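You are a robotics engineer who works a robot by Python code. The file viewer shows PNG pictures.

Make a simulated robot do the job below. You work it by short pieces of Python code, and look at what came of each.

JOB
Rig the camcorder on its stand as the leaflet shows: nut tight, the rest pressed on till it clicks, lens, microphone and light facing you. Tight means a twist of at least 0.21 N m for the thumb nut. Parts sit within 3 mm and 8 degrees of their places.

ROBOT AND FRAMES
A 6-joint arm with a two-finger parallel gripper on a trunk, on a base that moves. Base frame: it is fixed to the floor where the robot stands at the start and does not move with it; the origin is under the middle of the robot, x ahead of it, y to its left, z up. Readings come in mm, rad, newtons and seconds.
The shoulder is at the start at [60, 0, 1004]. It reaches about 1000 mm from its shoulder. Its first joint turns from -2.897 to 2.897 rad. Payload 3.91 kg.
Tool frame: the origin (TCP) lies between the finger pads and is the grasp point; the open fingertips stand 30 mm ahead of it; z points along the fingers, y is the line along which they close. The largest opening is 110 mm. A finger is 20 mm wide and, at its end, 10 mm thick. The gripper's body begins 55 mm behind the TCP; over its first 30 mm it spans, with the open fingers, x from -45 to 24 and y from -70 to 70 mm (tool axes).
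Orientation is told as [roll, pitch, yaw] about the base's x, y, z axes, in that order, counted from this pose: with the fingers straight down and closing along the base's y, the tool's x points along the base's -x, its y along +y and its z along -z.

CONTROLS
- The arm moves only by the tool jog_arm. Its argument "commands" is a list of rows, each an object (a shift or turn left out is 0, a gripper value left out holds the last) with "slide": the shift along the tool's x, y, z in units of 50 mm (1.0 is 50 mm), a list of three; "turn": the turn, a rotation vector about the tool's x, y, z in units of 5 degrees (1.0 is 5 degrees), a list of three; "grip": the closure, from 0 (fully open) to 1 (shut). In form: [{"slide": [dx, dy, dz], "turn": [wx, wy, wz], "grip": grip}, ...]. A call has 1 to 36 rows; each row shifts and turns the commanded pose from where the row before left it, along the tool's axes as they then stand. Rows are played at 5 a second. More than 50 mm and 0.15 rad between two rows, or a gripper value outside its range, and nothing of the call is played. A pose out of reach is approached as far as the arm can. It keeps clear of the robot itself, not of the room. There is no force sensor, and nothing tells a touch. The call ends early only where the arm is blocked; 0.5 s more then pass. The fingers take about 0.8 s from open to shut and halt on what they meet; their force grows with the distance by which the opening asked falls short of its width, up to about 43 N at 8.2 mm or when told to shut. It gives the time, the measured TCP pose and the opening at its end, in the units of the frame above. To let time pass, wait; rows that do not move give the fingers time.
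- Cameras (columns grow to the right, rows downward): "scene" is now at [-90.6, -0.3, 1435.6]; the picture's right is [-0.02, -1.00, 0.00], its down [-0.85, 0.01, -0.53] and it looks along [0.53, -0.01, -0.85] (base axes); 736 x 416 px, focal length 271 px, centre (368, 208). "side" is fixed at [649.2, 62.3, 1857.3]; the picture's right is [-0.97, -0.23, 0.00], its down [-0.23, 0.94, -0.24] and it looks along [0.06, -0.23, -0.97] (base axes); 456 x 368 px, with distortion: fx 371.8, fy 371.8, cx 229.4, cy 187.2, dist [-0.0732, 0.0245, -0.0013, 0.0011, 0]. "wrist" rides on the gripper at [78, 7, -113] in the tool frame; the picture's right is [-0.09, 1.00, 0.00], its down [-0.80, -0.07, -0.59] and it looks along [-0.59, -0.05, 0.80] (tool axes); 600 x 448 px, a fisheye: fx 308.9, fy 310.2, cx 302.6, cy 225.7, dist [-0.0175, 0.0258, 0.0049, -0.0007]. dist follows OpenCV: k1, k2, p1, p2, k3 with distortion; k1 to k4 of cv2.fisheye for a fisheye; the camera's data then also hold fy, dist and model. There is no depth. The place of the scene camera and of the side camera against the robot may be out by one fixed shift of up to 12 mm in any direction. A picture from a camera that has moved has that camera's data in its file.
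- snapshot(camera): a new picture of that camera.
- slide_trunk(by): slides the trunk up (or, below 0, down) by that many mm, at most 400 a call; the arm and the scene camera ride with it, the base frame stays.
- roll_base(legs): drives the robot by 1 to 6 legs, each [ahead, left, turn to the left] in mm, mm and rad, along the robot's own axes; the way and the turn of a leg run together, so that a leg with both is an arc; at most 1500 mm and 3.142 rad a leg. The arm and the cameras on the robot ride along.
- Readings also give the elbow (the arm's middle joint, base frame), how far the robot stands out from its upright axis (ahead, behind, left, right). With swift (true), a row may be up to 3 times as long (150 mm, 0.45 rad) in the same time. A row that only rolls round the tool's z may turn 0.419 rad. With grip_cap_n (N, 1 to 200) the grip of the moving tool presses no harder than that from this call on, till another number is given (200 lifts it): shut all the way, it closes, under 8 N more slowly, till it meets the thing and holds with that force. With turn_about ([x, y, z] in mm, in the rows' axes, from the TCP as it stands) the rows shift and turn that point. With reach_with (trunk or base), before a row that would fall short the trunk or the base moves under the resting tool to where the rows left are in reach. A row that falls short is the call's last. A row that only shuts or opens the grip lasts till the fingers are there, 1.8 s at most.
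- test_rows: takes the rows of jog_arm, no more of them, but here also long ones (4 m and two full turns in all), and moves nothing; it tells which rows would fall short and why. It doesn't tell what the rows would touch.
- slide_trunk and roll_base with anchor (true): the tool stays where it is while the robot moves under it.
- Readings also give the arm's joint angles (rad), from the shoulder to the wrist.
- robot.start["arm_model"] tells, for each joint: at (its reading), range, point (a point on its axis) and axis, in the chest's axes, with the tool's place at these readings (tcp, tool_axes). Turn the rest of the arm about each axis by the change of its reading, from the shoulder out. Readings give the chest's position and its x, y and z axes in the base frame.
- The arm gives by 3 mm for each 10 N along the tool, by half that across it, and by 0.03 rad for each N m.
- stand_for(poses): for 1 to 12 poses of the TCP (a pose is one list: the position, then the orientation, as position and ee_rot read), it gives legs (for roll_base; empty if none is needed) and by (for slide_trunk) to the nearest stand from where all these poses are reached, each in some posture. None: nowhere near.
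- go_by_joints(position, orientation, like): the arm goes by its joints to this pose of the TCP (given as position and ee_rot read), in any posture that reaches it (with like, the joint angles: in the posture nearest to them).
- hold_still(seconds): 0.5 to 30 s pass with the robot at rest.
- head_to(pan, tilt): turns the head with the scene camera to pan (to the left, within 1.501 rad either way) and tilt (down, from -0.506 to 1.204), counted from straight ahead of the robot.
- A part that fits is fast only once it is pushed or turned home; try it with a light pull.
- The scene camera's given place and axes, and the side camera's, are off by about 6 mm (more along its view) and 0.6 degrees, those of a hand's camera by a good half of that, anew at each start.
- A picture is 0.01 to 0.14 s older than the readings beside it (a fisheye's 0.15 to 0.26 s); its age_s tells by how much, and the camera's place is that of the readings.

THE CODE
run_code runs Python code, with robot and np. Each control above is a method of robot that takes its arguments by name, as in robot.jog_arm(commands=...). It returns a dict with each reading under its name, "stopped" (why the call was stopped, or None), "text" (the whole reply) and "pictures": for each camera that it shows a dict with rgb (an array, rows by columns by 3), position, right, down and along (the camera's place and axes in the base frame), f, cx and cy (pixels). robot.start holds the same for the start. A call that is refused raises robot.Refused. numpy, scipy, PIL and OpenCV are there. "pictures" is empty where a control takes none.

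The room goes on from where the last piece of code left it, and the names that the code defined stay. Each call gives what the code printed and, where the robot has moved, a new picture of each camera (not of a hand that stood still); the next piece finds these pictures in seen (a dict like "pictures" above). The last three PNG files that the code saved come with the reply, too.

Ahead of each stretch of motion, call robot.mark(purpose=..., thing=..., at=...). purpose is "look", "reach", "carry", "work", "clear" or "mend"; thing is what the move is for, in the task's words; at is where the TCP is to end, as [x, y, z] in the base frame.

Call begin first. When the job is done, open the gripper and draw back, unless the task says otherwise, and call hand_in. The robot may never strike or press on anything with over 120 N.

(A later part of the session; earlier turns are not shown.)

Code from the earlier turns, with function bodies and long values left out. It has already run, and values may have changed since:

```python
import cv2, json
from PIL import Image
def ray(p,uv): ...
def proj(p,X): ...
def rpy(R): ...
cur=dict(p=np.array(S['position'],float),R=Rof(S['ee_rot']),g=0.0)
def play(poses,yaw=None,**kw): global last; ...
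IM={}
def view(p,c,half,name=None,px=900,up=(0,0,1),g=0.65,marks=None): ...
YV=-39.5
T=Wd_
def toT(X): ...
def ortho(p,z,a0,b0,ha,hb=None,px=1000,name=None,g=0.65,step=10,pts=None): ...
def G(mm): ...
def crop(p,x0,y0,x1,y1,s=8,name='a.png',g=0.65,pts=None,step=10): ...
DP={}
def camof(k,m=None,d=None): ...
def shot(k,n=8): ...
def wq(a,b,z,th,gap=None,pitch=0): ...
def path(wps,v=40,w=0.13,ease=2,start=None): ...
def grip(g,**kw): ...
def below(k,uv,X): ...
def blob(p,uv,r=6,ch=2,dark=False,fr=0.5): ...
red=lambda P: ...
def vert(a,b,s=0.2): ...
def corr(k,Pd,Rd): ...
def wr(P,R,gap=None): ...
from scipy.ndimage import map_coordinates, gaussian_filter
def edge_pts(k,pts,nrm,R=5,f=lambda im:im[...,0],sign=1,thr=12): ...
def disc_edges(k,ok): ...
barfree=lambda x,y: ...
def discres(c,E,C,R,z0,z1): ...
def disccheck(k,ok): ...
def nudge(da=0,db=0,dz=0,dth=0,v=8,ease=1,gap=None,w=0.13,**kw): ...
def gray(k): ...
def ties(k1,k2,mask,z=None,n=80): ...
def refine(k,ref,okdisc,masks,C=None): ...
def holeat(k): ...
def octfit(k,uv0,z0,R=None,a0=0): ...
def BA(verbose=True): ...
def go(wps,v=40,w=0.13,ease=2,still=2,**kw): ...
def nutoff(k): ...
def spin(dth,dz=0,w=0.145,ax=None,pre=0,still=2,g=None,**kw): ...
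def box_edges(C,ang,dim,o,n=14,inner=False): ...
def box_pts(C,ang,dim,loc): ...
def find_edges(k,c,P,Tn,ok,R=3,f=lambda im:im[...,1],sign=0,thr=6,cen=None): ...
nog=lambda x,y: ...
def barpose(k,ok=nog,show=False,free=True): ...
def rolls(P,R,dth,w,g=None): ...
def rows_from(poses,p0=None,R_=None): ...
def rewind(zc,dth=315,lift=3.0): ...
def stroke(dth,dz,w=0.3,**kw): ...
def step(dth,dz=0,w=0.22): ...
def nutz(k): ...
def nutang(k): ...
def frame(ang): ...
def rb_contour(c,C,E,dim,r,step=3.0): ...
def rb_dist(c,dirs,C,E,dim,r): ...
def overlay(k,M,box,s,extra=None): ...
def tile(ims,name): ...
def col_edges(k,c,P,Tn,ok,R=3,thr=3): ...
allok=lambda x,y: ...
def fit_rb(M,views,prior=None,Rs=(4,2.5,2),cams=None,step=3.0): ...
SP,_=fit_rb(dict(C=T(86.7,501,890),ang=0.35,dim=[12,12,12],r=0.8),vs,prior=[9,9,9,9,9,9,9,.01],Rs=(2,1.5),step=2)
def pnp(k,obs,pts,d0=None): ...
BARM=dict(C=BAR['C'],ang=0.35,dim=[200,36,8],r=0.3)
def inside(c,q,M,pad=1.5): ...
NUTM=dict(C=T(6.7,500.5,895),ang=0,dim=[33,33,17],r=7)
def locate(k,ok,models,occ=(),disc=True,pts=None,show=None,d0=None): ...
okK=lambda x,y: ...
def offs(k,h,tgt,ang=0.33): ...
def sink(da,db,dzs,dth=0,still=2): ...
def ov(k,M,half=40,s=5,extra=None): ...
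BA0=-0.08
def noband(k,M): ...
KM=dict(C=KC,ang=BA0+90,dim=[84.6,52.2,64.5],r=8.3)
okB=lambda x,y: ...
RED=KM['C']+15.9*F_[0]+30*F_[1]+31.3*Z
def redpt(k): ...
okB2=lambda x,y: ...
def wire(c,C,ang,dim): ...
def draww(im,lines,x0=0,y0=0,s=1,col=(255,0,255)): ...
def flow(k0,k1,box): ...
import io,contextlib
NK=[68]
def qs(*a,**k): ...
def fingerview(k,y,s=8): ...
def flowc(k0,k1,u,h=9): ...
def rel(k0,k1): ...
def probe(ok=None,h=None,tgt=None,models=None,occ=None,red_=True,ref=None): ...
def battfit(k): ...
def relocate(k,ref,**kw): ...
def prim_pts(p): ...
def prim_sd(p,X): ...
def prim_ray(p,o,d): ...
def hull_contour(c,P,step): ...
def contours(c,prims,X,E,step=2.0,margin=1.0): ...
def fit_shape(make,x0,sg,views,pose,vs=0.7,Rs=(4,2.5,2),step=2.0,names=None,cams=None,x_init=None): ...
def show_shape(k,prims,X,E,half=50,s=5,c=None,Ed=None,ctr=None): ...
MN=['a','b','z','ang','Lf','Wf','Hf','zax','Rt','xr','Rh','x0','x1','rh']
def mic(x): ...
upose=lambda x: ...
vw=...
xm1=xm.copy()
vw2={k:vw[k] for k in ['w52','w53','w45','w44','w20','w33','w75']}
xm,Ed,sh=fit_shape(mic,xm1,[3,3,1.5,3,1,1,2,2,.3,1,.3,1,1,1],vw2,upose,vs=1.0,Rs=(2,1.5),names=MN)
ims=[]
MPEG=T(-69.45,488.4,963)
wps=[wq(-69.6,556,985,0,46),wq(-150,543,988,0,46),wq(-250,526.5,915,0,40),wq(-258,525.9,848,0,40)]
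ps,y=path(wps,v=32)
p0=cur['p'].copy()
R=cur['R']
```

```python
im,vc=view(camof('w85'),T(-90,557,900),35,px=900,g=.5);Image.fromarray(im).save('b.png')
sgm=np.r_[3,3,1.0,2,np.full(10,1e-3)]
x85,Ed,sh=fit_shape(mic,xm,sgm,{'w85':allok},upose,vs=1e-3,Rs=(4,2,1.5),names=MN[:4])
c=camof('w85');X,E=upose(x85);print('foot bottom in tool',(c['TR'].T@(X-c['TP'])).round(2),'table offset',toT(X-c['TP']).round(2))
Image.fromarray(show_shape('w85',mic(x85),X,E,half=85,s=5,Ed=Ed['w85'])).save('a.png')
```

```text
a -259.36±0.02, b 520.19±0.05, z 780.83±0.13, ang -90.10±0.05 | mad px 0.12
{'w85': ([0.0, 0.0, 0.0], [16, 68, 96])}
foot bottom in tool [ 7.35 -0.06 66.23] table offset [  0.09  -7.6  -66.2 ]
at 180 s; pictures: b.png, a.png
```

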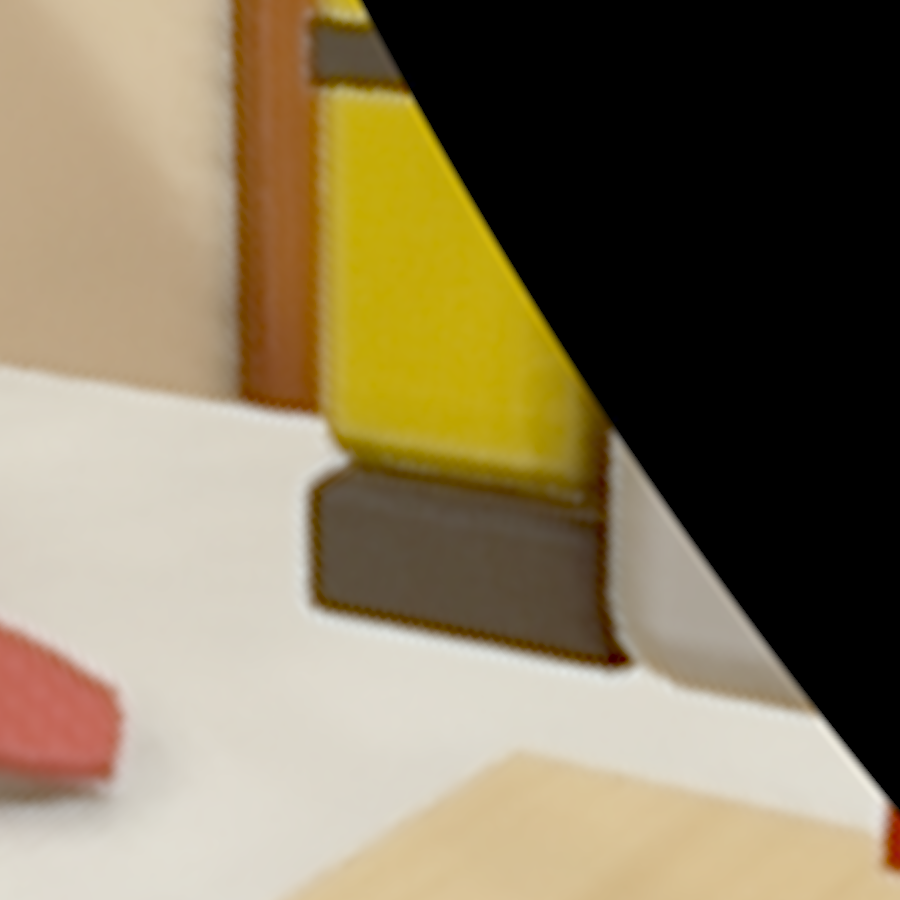

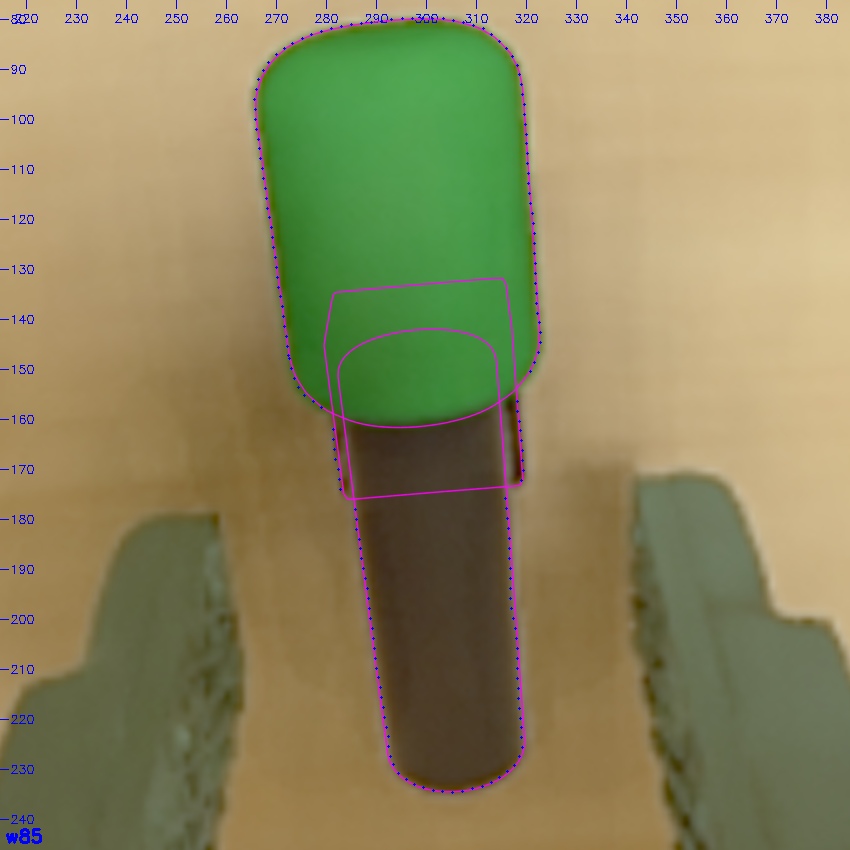

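```python
def bs(x):
    t,g,rb,Ls,H=x[4:9]
    return [dict(k='box',C=np.array([0,Ls/2-14,t/2]),dim=[42.5,28+Ls,t],r=.8),dict(k='box',C=np.array([0,0,t+g+H/2]),dim=[38.1,26.2,H],r=rb)]
def bs(x):
    t,g,rb,db,H=x[4:9]
    return [dict(k='box',C=np.array([0,db,t/2]),dim=[42.5,28,t],r=.8),dict(k='box',C=np.array([0,0,t+g+H/2]),dim=[38.1,26.4,H],r=rb)]
c85=camof('w85');ims=[]
for g in (0,2):
    x0=[-69.6,557,884,0,12-g,g,3.5,-.5,46.5]
    ok=lambda x,y:y>322 and x>3
    xb,Ed,sh=fit_shape(bs,x0,[1,4,4,1e-3,1.5,1e-3,.7,1,1e-3],{'w85':lambda x,y:x>4 and (y>335 or x>17)},upose,vs=1e-3,Rs=(4,2,1.5),step=1.0,names=['a','b','z','ang','t','g','rb','db'])
    ims.append(show_shape('w85',bs(xb),*upose(xb),half=35,s=11,Ed=Ed['w85'],ctr=np.array([-19,8,12.])))
Image.fromarray(np.hstack([i[:768,:768] for i in ims])).save('a.png')
```

```text
a -69.71±0.97, b 558.85±0.69, z 884.70±0.42, ang 0.00±0.00, t 11.17±0.19, g 0.00±0.00, rb 4.52±0.36, db -2.70±0.20 | mad px 0.07
{'w85': ([0.0, 0.0, 0.0], [52, 52])}
a -69.52±0.97, b 558.13±0.69, z 884.63±0.42, ang 0.00±0.00, t 10.91±0.16, g 2.00±0.00, rb 2.68±0.35, db -1.80±0.19 | mad px 0.09
{'w85': ([0.0, 0.0, 0.0], [54, 54])}
at 180 s; pictures: a.png
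```

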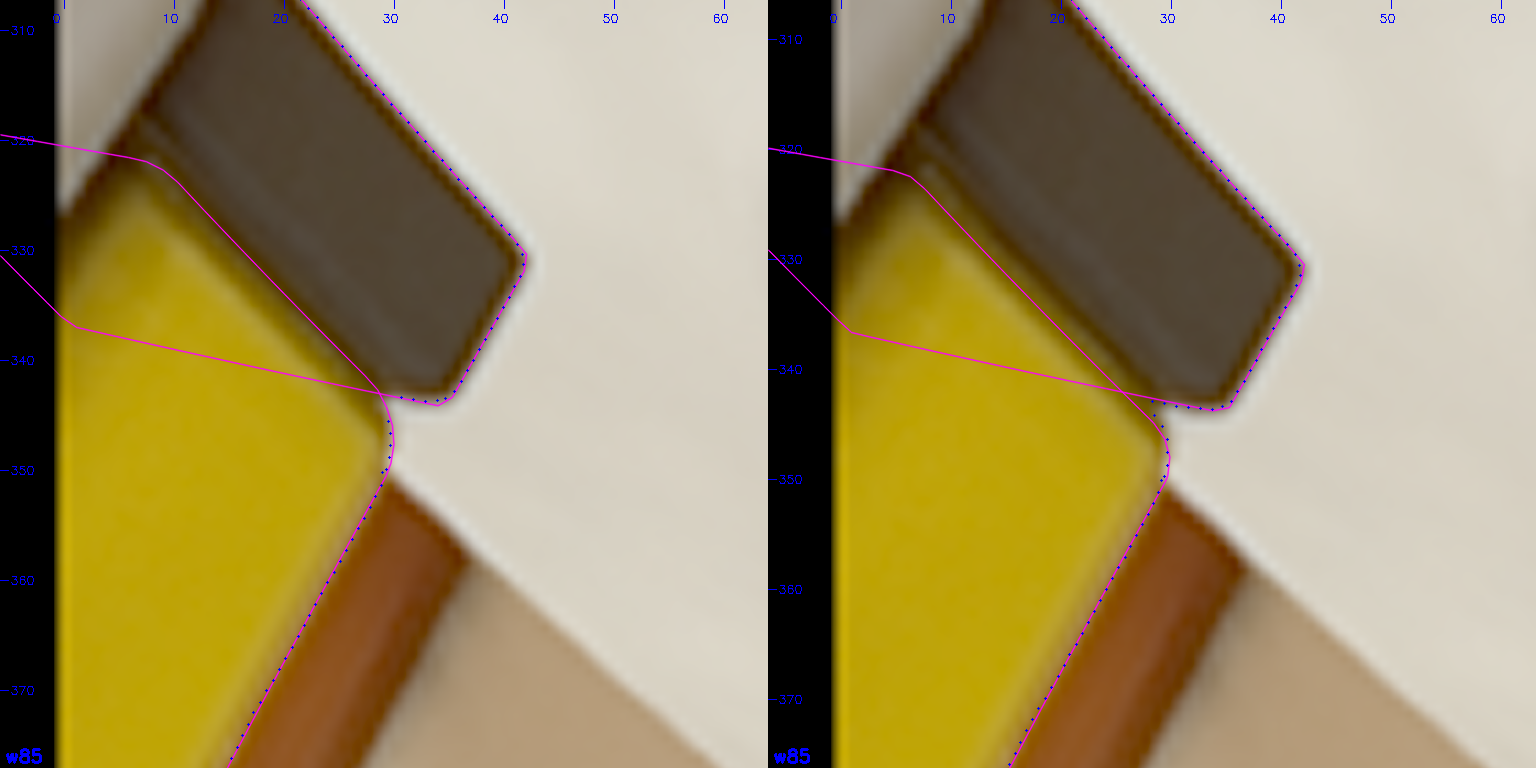

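```python
robot.mark(purpose='reach',thing='microphone',at=list(map(float,T(-259.3,526.2,811))))
p0=cur['p'].copy();R=cur['R']
ps=[(p0+T(0.1*f,-1.5*min(1,1.6*f),-35.7*f),R,None) for f in (0.15,0.45,0.75,0.93,1,1)]
play(ps+[(ps[-1][0],R,1.0)]*4,cur['yaw'])
shot('w86');NK[0]=87
x86,Ed,sh=fit_shape(mic,x85,np.r_[3,3,1.0,2,np.full(10,1e-3)],{'w86':lambda x,y:y<160 or y>215 and y<275},upose,vs=1e-3,Rs=(4,2,1.5),names=MN[:4])
c=camof('w86');X,E=upose(x86);print('foot bottom in tool',(c['TR'].T@(X-c['TP'])).round(2),'table offset',toT(X-c['TP']).round(2))
Image.fromarray(show_shape('w86',mic(x86),X,E,half=110,s=4,Ed=Ed['w86'])).save('a.png')
```

```text
t 182.9 pos [569.5, -135.2, 812.3] err [ 1.8 -0.2 -2. ] rot err [ 0.002  0.004 -0.003] gap 20.9 q [0.134, 0.901, 0.0, 1.461, 0.002, 0.784, 0.555] stopped None
w86 TCP(table) [-258.6   525.33  812.35] roll,pitch [-0.06  0.29] theta -0.1 | minus cmd [-1.7   1.43 -1.95]
a -258.51±0.02, b 520.35±0.04, z 779.81±0.14, ang -90.17±0.04 | mad px 0.17
{'w86': ([0.0, 0.0, 0.0], [0, 62, 86])}
foot bottom in tool [ 4.82 -0.07 32.57] table offset [  0.09  -4.99 -32.54]
at 183 s; pictures: scene, wrist, side, a.png
```

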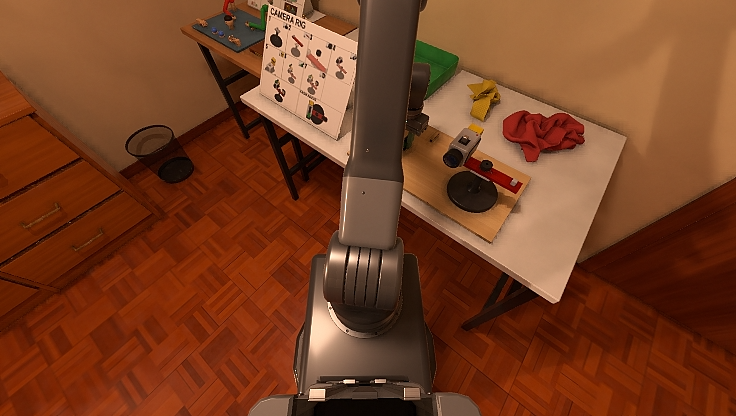

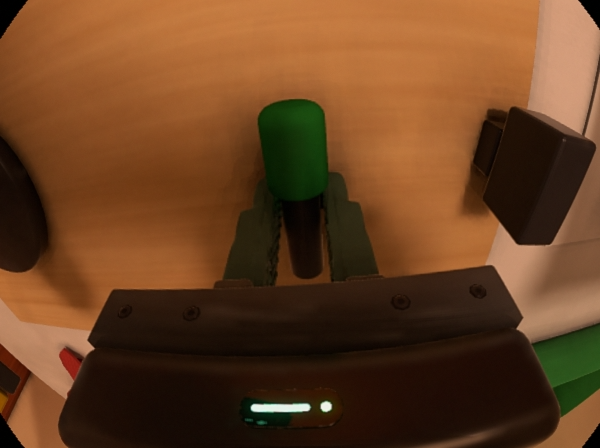

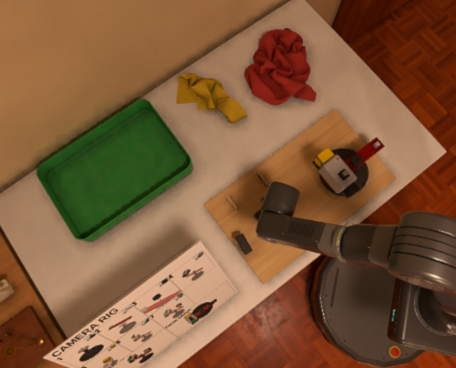

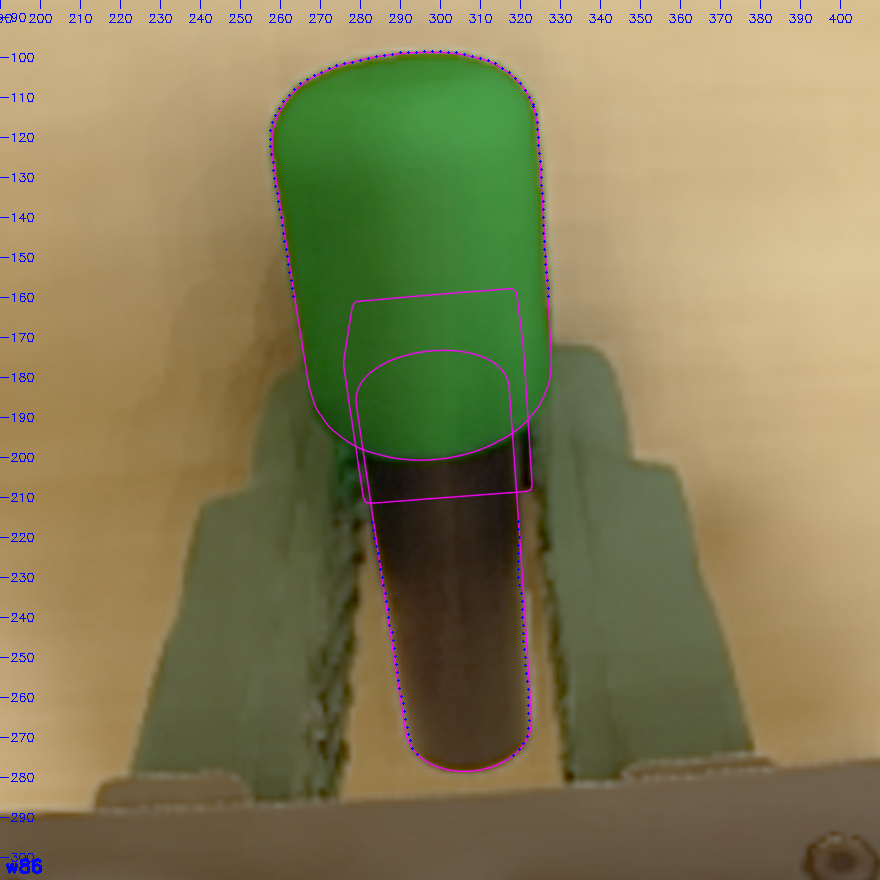

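```python
hM=np.array([4.82,-0.07,32.1])
robot.mark(purpose='carry',thing='microphone onto the camcorder',at=list(map(float,T(-69.5,493.4,999))))
p0=cur['p'].copy();R=cur['R']
up=[(p0+T(0,0,dz),R,None) for dz in (4,11,22)]
e0=np.degrees(rpy(R))[::-1]
ps,y=path([wr(p0+T(0,0,50),R),wq(-225,516,945,0),wq(-160,500,1000,0),wq(-101,493.4,1004,0)],v=34,start=np.r_[p0+T(0,0,22),cur['yaw'],e0[1:],cur['g']])
for q,Q,g in ps: print(toT(q).round(0),end=' ')
play(up+ps+[ps[-1]]*2,y)
shot('w87');NK[0]=88
print(flow('w86','w87',(255,95,330,150)),flow('w86','w87',(285,255,330,282)))
```

```text
[-257.  524.  847.] [-257.  524.  870.] [-249.  522.  902.] [-234.  518.  931.] [-216.  513.  959.] [-193.  507.  983.] [-166.  501. 1000.] [-133.  496. 1005.] [-111.  494. 1006.] [-100.  493. 1006.] t 186.0 pos [446.4, -232.7, 1003.5] err [ 2.5  3.7 -2.5] rot err [ 0.002  0.004 -0.003] gap 20.9 q [0.398, 0.456, 0.0, 1.566, 0.0, 1.124, 0.293] stopped None
w87 TCP(table) [-103.58  492.12 1004.22] roll,pitch [-0.05  0.29] theta -0.1 | minus cmd [-3.58 -0.78 -1.78]
[0.09 0.2 ] [0.14 0.25]
at 186 s; pictures: scene, wrist, side
```

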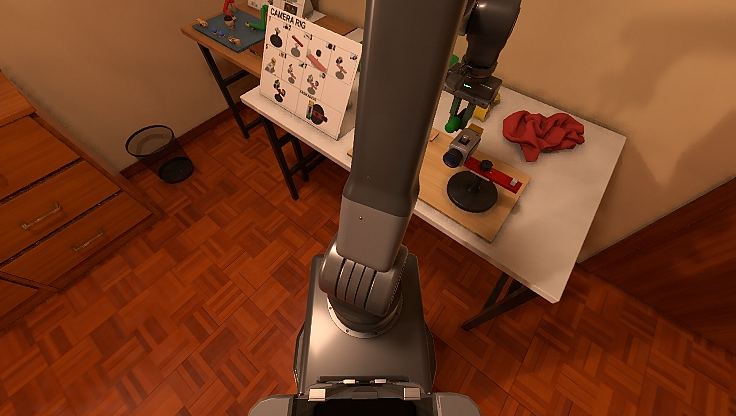

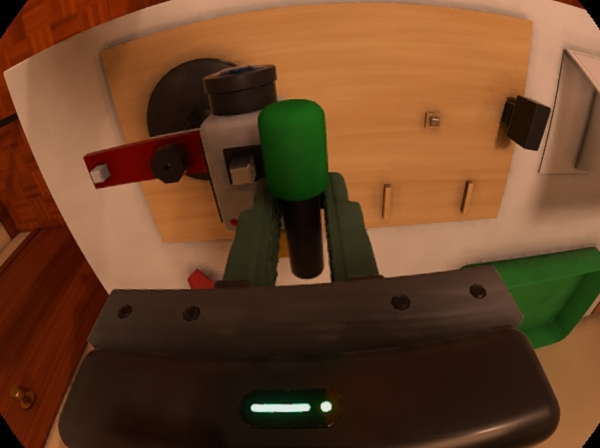

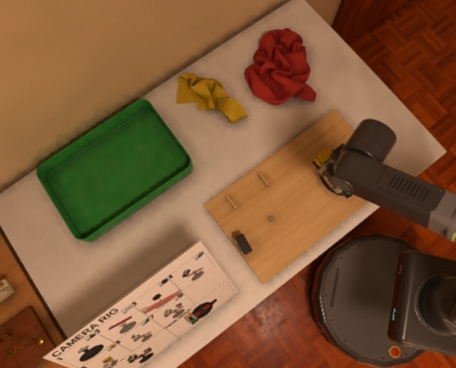

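```python
def handmask(x,y):
    if y>262: return False
    if 254<x<332 and 95<y<205: return False
    if y>168 and 322<x<352: return False
    if y>175 and 250<x<355: return False
    if y>205 and 236-(y-205)*.25<x<364+(y-205)*.25: return False
    return True
okM=lambda x,y:handmask(x,y) and not(198<x<282 and 60<y<119)
SHOE=dict(C=T(-69.45,488.35,948.2),ang=BA0,dim=[23.8,23.8,1.6],r=.3)
c=locate('w87',okM,[KM,BARM,SP],[NUTM],disc=True,show=(70,40,370,270))
print('red',proj(c,RED),blob(IM['w87'],proj(c,RED),5,red))
im=ortho(c,949,-69.5,488.5,22,px=800,g=.6,step=5)
im2=crop(IM['w87'],205,135,275,205,11.43,None,g=.6)
draww(im2,wire(c,T(-69.45,488.4,955),0,[12,12,12]),205,135,11.43,(0,255,0));draww(im2,wire(c,SHOE['C'],0,SHOE['dim']),205,135,11.43)
Image.fromarray(np.hstack([im[:798],im2[:798]])).save('b.png')
offs('w87',hM,MPEG,BA0)
```

```text
w87 n [29, 53, 22] 23 mad 0.11 d [0.13 0.54 0.68] [ 0.04 -0.06 -0.03] TCP [-103.45  492.66 1004.89] rp [0.02 0.27] theta -0.12
red [233.792 222.314] [233.305 222.395]
socket minus peg top [-33.95  -0.71   9.82] turn -0.04
at 186 s; pictures: a.png, b.png
```

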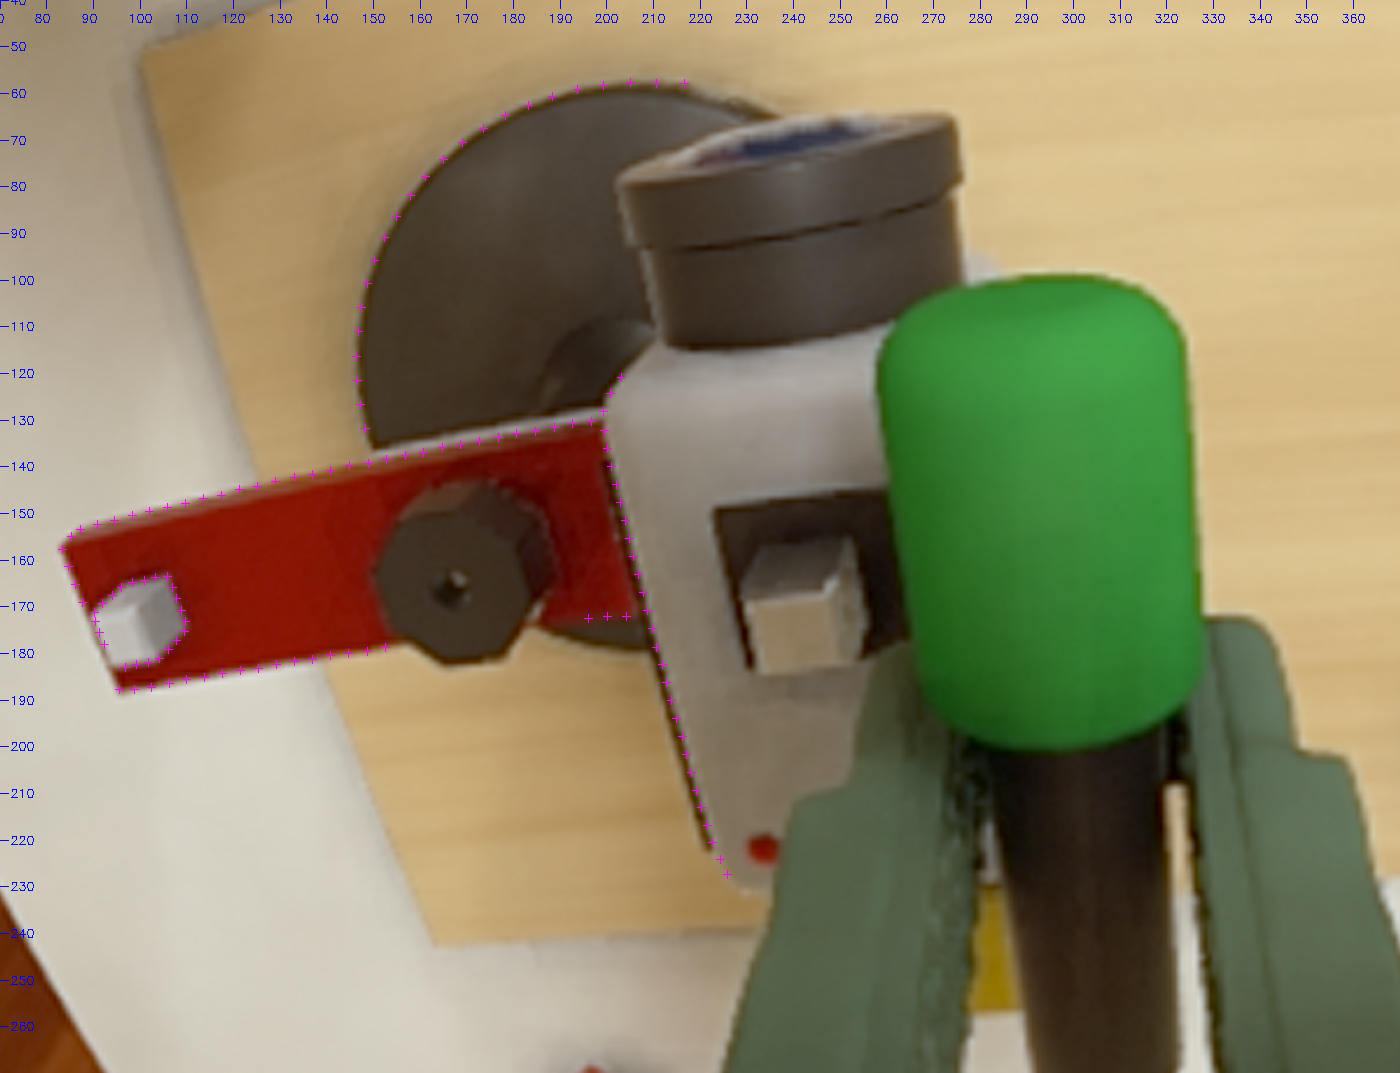

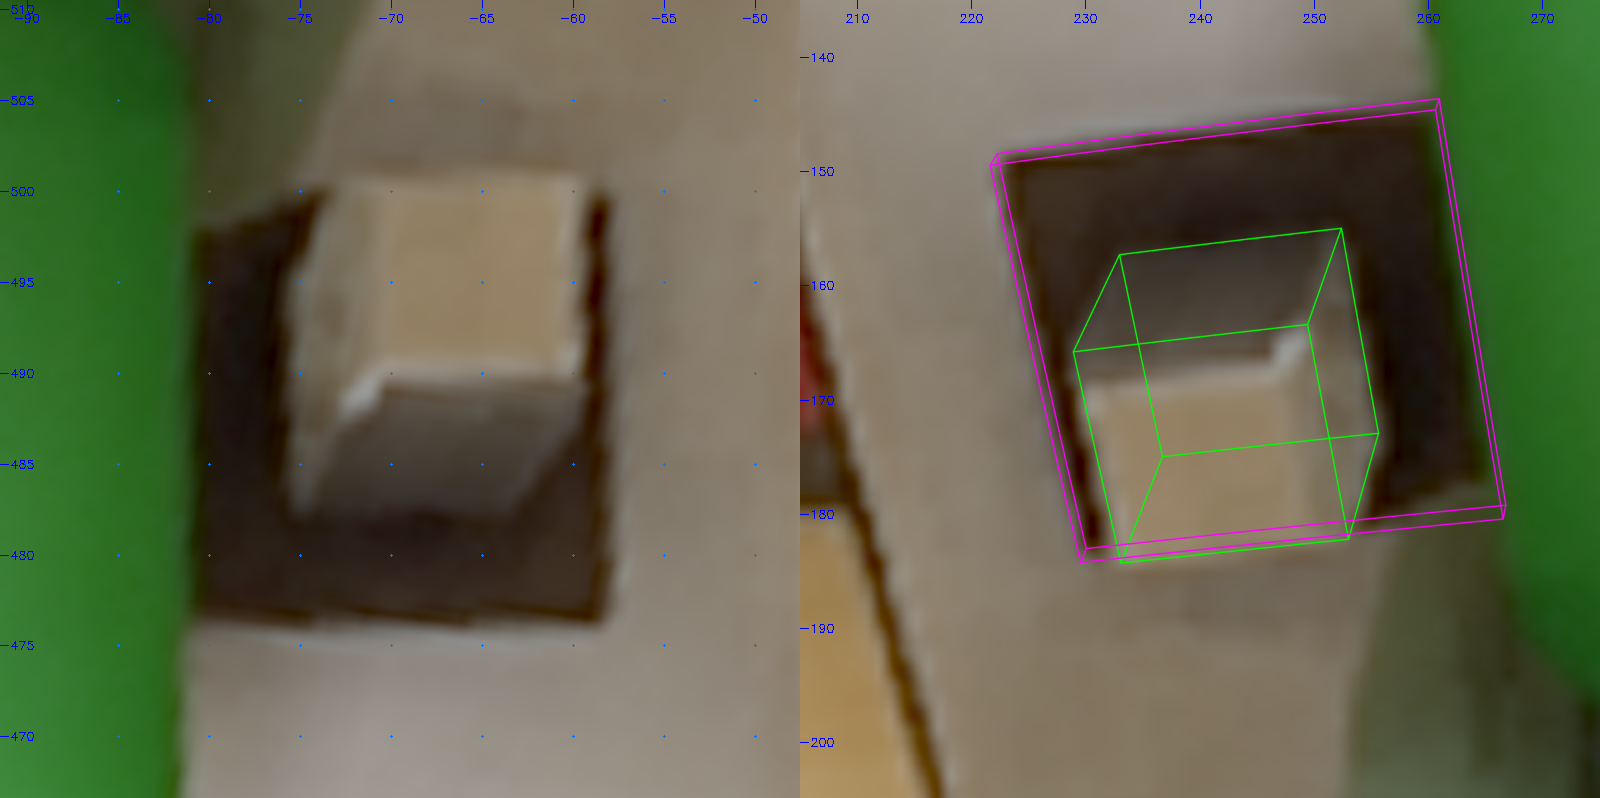

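```python
p0=cur['p'].copy();R=cur['R']
play([(p0+T(*d),R,None) for d in [(7,0,0),(19,0,-0.5),(28,0,-2),(32,0,-4),(32.5,0,-6),(32.5,0,-6),(32.5,0,-6)]],cur['yaw'])
shot('w88');NK[0]=89
okM2=lambda x,y:handmask(x,y) and not(250<x<340 and 50<y<119)
c=locate('w88',okM2,[KM,BARM,SP],[NUTM],disc=True)
c=locate('w88',okM2,[KM,BARM,SP],[NUTM],disc=True,show=(90,40,390,270),d0=DP['w88'])
offs('w88',hM,MPEG,BA0)
```

```text
t 187.5 pos [425.3, -259.7, 997.0] err [ 2.   1.7 -3. ] rot err [ 0.002  0.004 -0.003] gap 20.9 q [0.473, 0.459, 0.0, 1.585, -0.002, 1.103, 0.218] stopped None
w88 TCP(table) [-69.33 492.96 997.55] roll,pitch [-0.08  0.29] theta -0.09 | minus cmd [-1.83  0.06 -2.45]
w88 n [19, 71, 26] 26 mad 0.1 d [0.02 0.15 0.22] [-0.05  0.03  0.12] TCP [-69.31 493.11 997.76] rp [-0.14  0.29] theta 0.03
w88 n [19, 71, 26] 26 mad 0.1 d [0.01 0.15 0.21] [-0.05  0.04  0.12] TCP [-69.31 493.11 997.75] rp [-0.14  0.29] theta 0.04
socket minus peg top [ 0.29 -0.27  2.68] turn 0.12
at 188 s; pictures: scene, wrist, side, a.png
```

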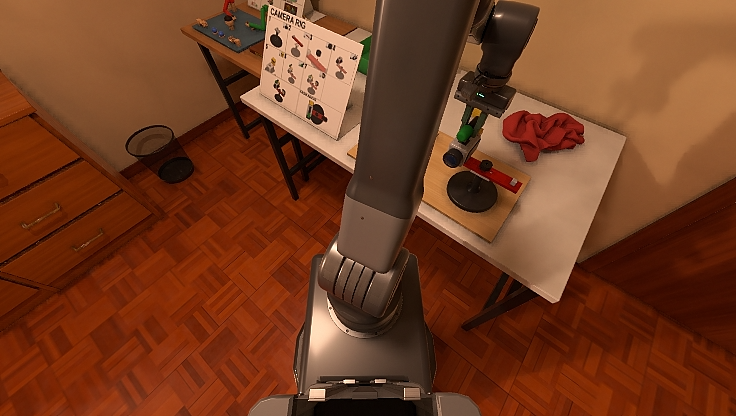

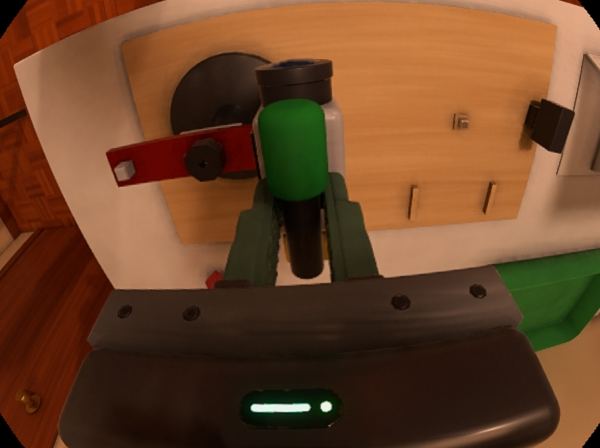

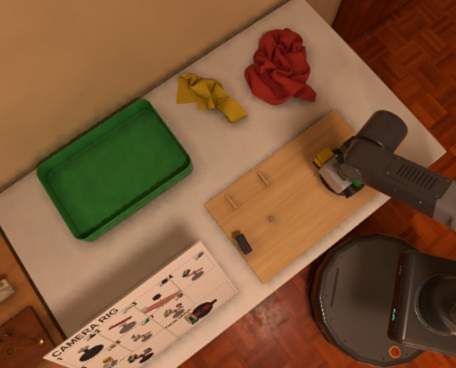

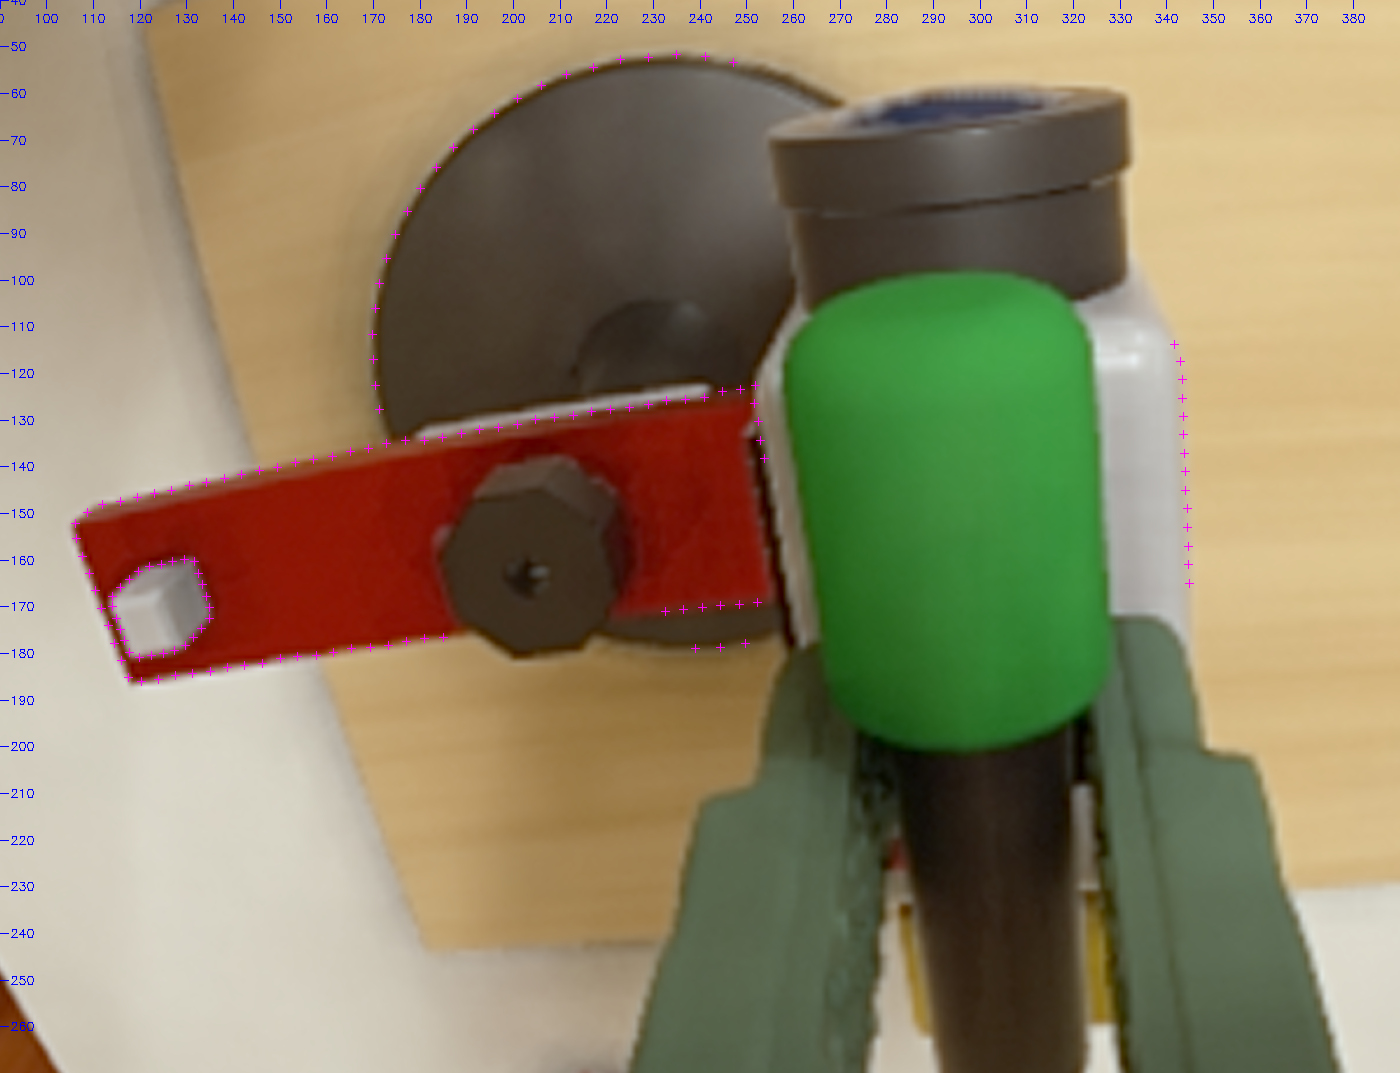

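```python
def look(k,ok,models,occ,h,tgt,disc=True,d0=None,ang=BA0):
    with contextlib.redirect_stdout(io.StringIO()) as f:
        shot(k);locate(k,ok,models,occ,disc=disc,d0=d0);c=locate(k,ok,models,occ,disc=disc,d0=DP[k]);e,th=offs(k,h,tgt,ang)
    print(f.getvalue().splitlines()[2])
    print(k,'cmd',toT(cur['p']).round(1),'read-cmd',toT(IM[k]['tp']-cur['p']).round(1),'vis-cmd',toT(c['TP']-cur['p']).round(1),'offs',e.round(2),'turn',round(th,2))
    return e
p0=cur['p'].copy();R=cur['R']
play([(p0+T(*d),R,None) for d in [(-0.5,0,-1.5),(-0.5,0,-4),(-0.5,0,-6.5),(-0.5,0,-8.5),(-0.5,0,-8.5),(-0.5,0,-8.5)]],cur['yaw'])
e=look('w89',okM2,[KM,BARM,SP],[NUTM],hM,MPEG)
print(flow('w88','w89',(270,95,320,125)),flow('w88','w89',(292,255,322,282)))
```

```text
t 188.9 pos [425.2, -259.0, 988.9] err [ 1.6  2.1 -2.6] rot err [ 0.002  0.004 -0.003] gap 20.9 q [0.469, 0.469, 0.0, 1.597, -0.002, 1.079, 0.222] stopped None
w89 n [27, 72, 27] 23 mad 0.11 d [ 0.18  0.54 -0.08] [0.01 0.09 0.08] TCP [-70.03 492.86 989.17] rp [-0.13  0.32] theta -0.02
w89 cmd [-68.  492.9 991.5] read-cmd [-2.2 -0.6 -2.2] vis-cmd [-2.  -0.  -2.3] offs [-0.44 -0.54 -5.9 ] turn 0.06
[-0.25  0.01] [-0.02  0.  ]
at 189 s; pictures: scene, wrist, side
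```

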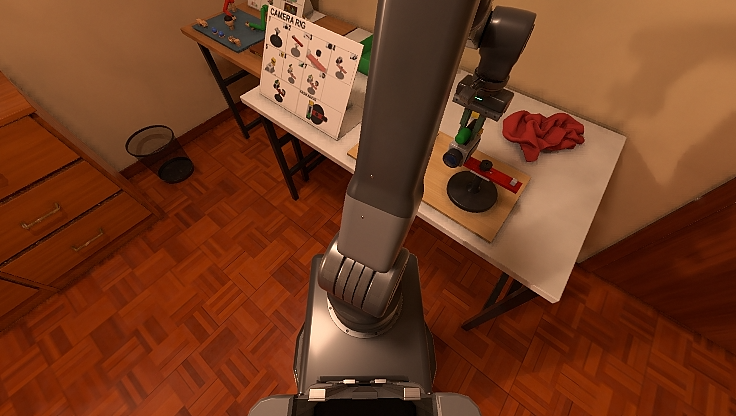

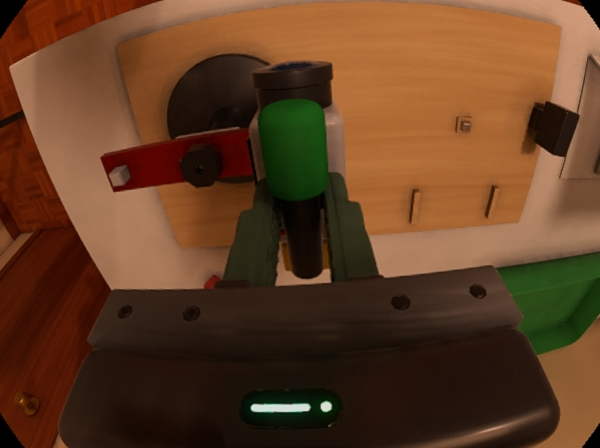

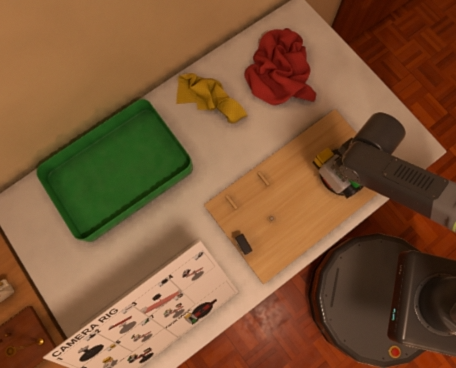

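```python
robot.mark(purpose='work',thing='microphone: press on till it clicks',at=list(map(float,T(-69.8,493,980.5))))
qs(0,0,[-3,-6],still=1)
e=look('w90',okM2,[KM,BARM,SP],[NUTM],hM,MPEG)
qs(0,0,[-3.5,-7,-9.5,-11],still=2)
e=look('w91',okM2,[KM,BARM,SP],[NUTM],hM,MPEG)
print(flow('w88','w91',(275,150,320,205)),flow('w88','w91',(292,255,322,282)))
```

```text
w90 n [28, 73, 27] 23 mad 0.11 d [-0.71  0.04  1.94] [-0.1   0.09  0.07] TCP [-70.07 492.94 986.93] rp [-0.15  0.29] theta -0.03
w90 cmd [-68.  492.9 985.5] read-cmd [-1.4 -0.  -0.5] vis-cmd [-2.1  0.   1.4] offs [-0.47 -0.45 -8.14] turn 0.05
w91 n [29, 69, 27] 24 mad 0.11 d [0.06 0.66 1.16] [-0.05  0.07  0.02] TCP [-69.79 493.12 982.35] rp [-0.08  0.32] theta -0.05
w91 cmd [-68.  492.9 974.5] read-cmd [-1.9 -0.4  6.7] vis-cmd [-1.8  0.2  7.9] offs [ -0.23  -0.28 -12.72] turn 0.03
[-0.12  0.04] [0.02 0.24]
at 191 s; pictures: scene, wrist, side
```

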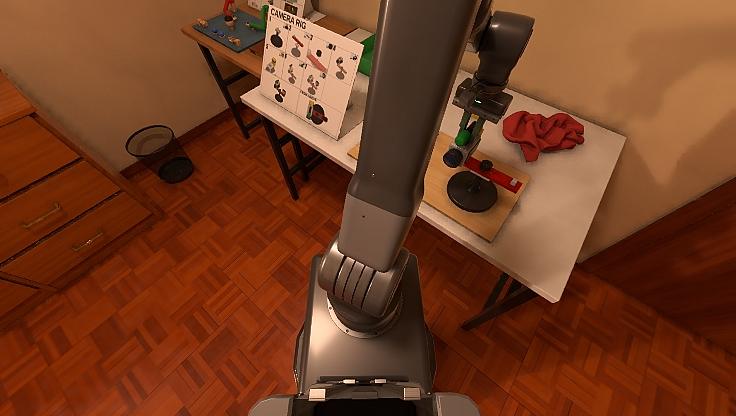

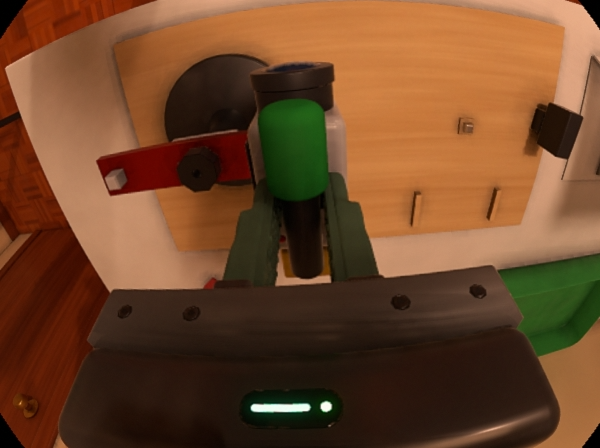

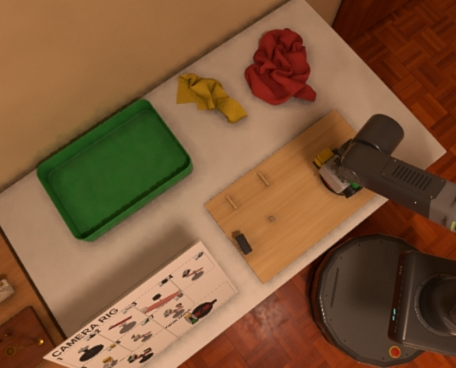

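```python
robot.mark(purpose='work',thing='microphone: light pull to check',at=list(map(float,T(-69.8,493,982))))
bM={'mic':(275,150,320,205),'tube':(292,255,322,282),'lens':(250,58,338,98),'nut':(172,140,225,195),'sp':(95,160,135,198),'stick':(405,185,428,230),'light':(528,98,585,160)}
qs(0,0,[4,8,10.5,12],still=2)
e=look('w92',okM2,[KM,BARM,SP],[NUTM],hM,MPEG)
print({n:flow('w91','w92',b) for n,b in bM.items()})
```

```text
w92 n [27, 72, 27] 23 mad 0.11 d [0.12 0.   0.81] [0.   0.09 0.08] TCP [-69.85 493.21 985.9 ] rp [-0.1   0.35] theta -0.02
w92 cmd [-68.  492.9 986.5] read-cmd [-2.   0.3 -1.4] vis-cmd [-1.9  0.3 -0.6] offs [-0.28 -0.2  -9.17] turn 0.06
{'mic': array([0.02, 0.  ]), 'tube': array([ 0.05, -0.21]), 'lens': array([-0.47, -1.09]), 'nut': array([ 1.47, -2.22]), 'sp': array([ 2.  , -2.19]), 'stick': array([-0.56, -1.34]), 'light': array([-1.47, -1.05])}
at 192 s; pictures: scene, wrist, side
```

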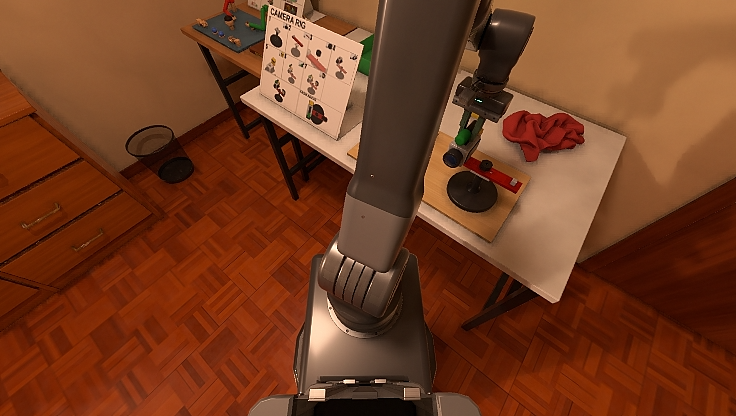

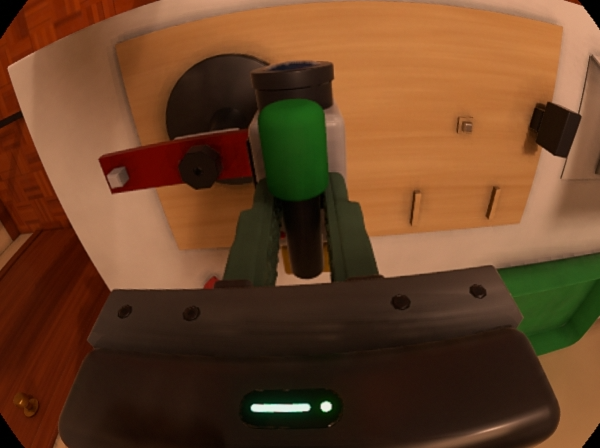

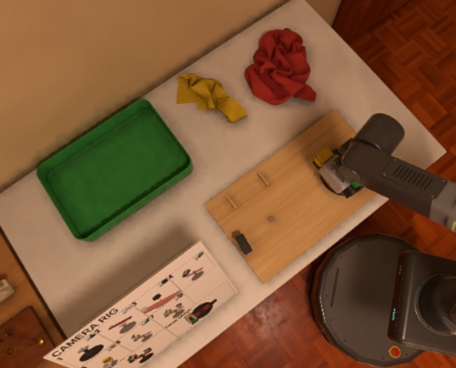

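```python
robot.mark(purpose='mend',thing='microphone: lift it clear of its peg',at=list(map(float,T(-69.8,493,1008))))
qs(0,0,[2],still=1)
e=look('w93',okM2,[KM,BARM,SP],[NUTM],hM,MPEG)
qs(0,0,[4,11,18,21],still=0)
robot.mark(purpose='carry',thing='microphone onto the camcorder',at=list(map(float,T(-69.8,493,998))))
qs(0,0,[-2,-6,-9,-10],still=2)
e=look('w94',okM2,[KM,BARM,SP],[NUTM],hM,MPEG)
```

```text
w93 n [26, 72, 27] 23 mad 0.1 d [ 0.43  0.37 -0.69] [-0.    0.05  0.11] TCP [-69.54 492.97 986.52] rp [-0.07  0.3 ] theta 0.02
w93 cmd [-68.  492.9 988.5] read-cmd [-2.  -0.3 -1.3] vis-cmd [-1.5  0.1 -2. ] offs [ 0.02 -0.42 -8.55] turn 0.1
w94 n [20, 70, 26] 26 mad 0.1 d [0.11 0.35 1.17] [-0.09  0.06  0.17] TCP [-69.73 493.   999.48] rp [-0.16  0.28] theta 0.06
w94 cmd [-68.  492.9 999.5] read-cmd [-1.8 -0.2 -1.2] vis-cmd [-1.7  0.1 -0. ] offs [-0.12 -0.38  4.41] turn 0.14
at 195 s; pictures: scene, wrist, side
```

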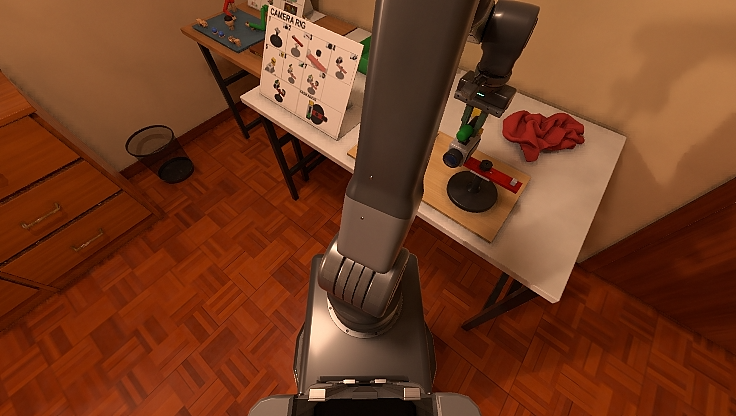

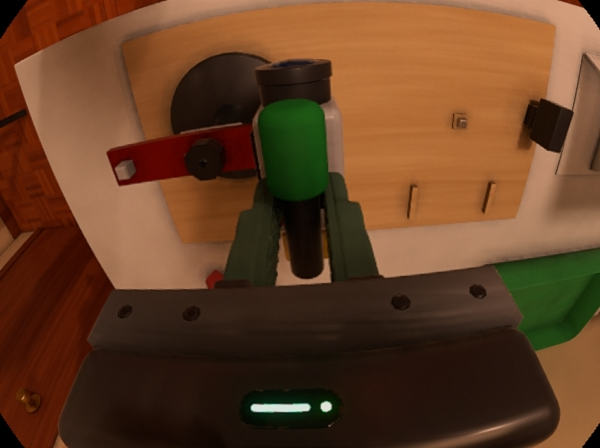

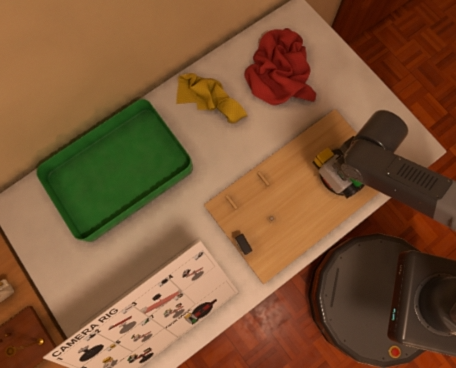

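```python
from scipy.optimize import least_squares
def track(ref,k,feats,h=7,d0=None,verbose=False):
    """hand pose of picture k relative to picture ref, from patches (pixel in ref, height)"""
    c0=camof(ref);g=lambda kk:cv2.GaussianBlur(np.log(IM[kk]['rgb'].astype(np.float32)+15),(0,0),.8)
    A,B=g(ref),g(k);yy,xx=np.mgrid[-h:h+1,-h:h+1]
    Ps=[];As=[]
    for u,z in feats:
        q=np.c_[(xx+u[0]).ravel(),(yy+u[1]).ravel()].astype(float);Dv=ray(c0,q).reshape(-1,3)
        Ps.append(c0['position']+Dv*((z-c0['position'][2])/Dv[:,2:3]));a=A[q[:,1].astype(int),q[:,0].astype(int)];As.append(a-a.mean(0))
    P=np.concatenate(Ps);As=np.array(As);n=len(feats)
    Bs=[__import__('scipy.ndimage',fromlist=['x']).spline_filter(B[...,i].astype(float)) for i in range(3)]
    def res(d):
        q=proj(camof(k,None,d),P);b=np.stack([map_coordinates(Bi,[q[:,1],q[:,0]],order=3,prefilter=False,mode='nearest') for Bi in Bs],1).reshape(n,-1,3)
        return (b-b.mean(1,keepdims=True)-As).ravel()
    best=None
    for di in ([d0] if d0 is not None else [DP.get(k,DP[ref]),DP[ref]]):
        s=least_squares(res,di,x_scale=[1,1,1,.005,.005,.005],loss='soft_l1',f_scale=.02,diff_step=None,jac=lambda d:np.array([(res(d+np.eye(6)[i]*e)-res(d-np.eye(6)[i]*e))/2/e for i,e in enumerate([.05]*3+[2e-4]*3)]).T,max_nfev=25)
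        if best is None or s.cost<best.cost: best=s
    DP[k]=best.x;c=camof(k)
    if verbose: print((np.sqrt((best.fun.reshape(n,-1)**2).mean(1))*100).round(1))
    return c,np.sqrt(np.mean(best.fun**2))
fM=[((115,47),775),((562,31),775),((522,223),775),((178,250),775),((416,194),785),((416,224),785),((496,190),785),((492,217),785),((465,125),790),
    ((97,161),884),((107,194),884),((113,180),897),((198,172),902),((183,160),903),((190,188),903),((140,152),884),((150,188),884),((176,80),783),((166,115),783),((215,56),783),
    ((252,71),935),((333,66),935),((290,82),940),((315,80),940),((345,135),945),((552,104),838),((581,114),838),((566,156),838)]
crop(IM['w91'],0,0,600,260,2.5,'a.png',pts=np.array([u for u,z in fM]))
def rep(k,ref,feats,h,tgt):
    c,rms=track(ref,k,feats);e=toT(c['TP']+c['TR']@h-tgt)
    print(k,'cmd',toT(IM[k]['cmd'][0]).round(1),'read-cmd',toT(IM[k]['tp']-IM[k]['cmd'][0]).round(1),'vis-cmd',toT(c['TP']-IM[k]['cmd'][0]).round(2),'offs',e.round(2),'rpy',(np.degrees(rpy(c['TR']))-[0,0,YV]).round(2),'rms',rms.round(3));return e
for k in ['w88','w89','w90','w92','w93','w94']: rep(k,'w91',fM,hM,MPEG)
offs('w91',hM,MPEG,BA0)
```

```text
w88 cmd [ -67.5  492.9 1000. ] read-cmd [-1.8  0.1 -2.5] vis-cmd [-1.9   0.43 -2.38] offs [ 0.23 -0.04  2.54] rpy [-0.21  0.26 -0.07] rms 0.057
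w89 cmd [-68.  492.9 991.5] read-cmd [-2.2 -0.6 -2.2] vis-cmd [-2.07  0.07 -2.61] offs [-0.44 -0.44 -6.18] rpy [-0.21  0.33 -0.05] rms 0.042
w90 cmd [-68.  492.9 985.5] read-cmd [-1.4 -0.  -0.5] vis-cmd [-2.09 -0.12  1.49] offs [-0.48 -0.56 -8.09] rpy [-0.17  0.2  -0.05] rms 0.032
w92 cmd [-68.  492.9 986.5] read-cmd [-2.   0.3 -1.4] vis-cmd [-1.79  0.43 -0.79] offs [-0.2  -0.1  -9.36] rpy [-0.14  0.37 -0.06] rms 0.034
w93 cmd [-68.  492.9 988.5] read-cmd [-2.  -0.3 -1.3] vis-cmd [-1.57  0.22 -2.08] offs [ 0.01 -0.27 -8.65] rpy [-0.11  0.3  -0.05] rms 0.034
w94 cmd [-68.  492.9 999.5] read-cmd [-1.8 -0.2 -1.2] vis-cmd [-1.74  0.26 -0.06] offs [-0.12 -0.19  4.36] rpy [-0.19  0.24 -0.06] rms 0.064
socket minus peg top [ -0.23  -0.28 -12.72] turn 0.03
at 195 s; pictures: a.png
```

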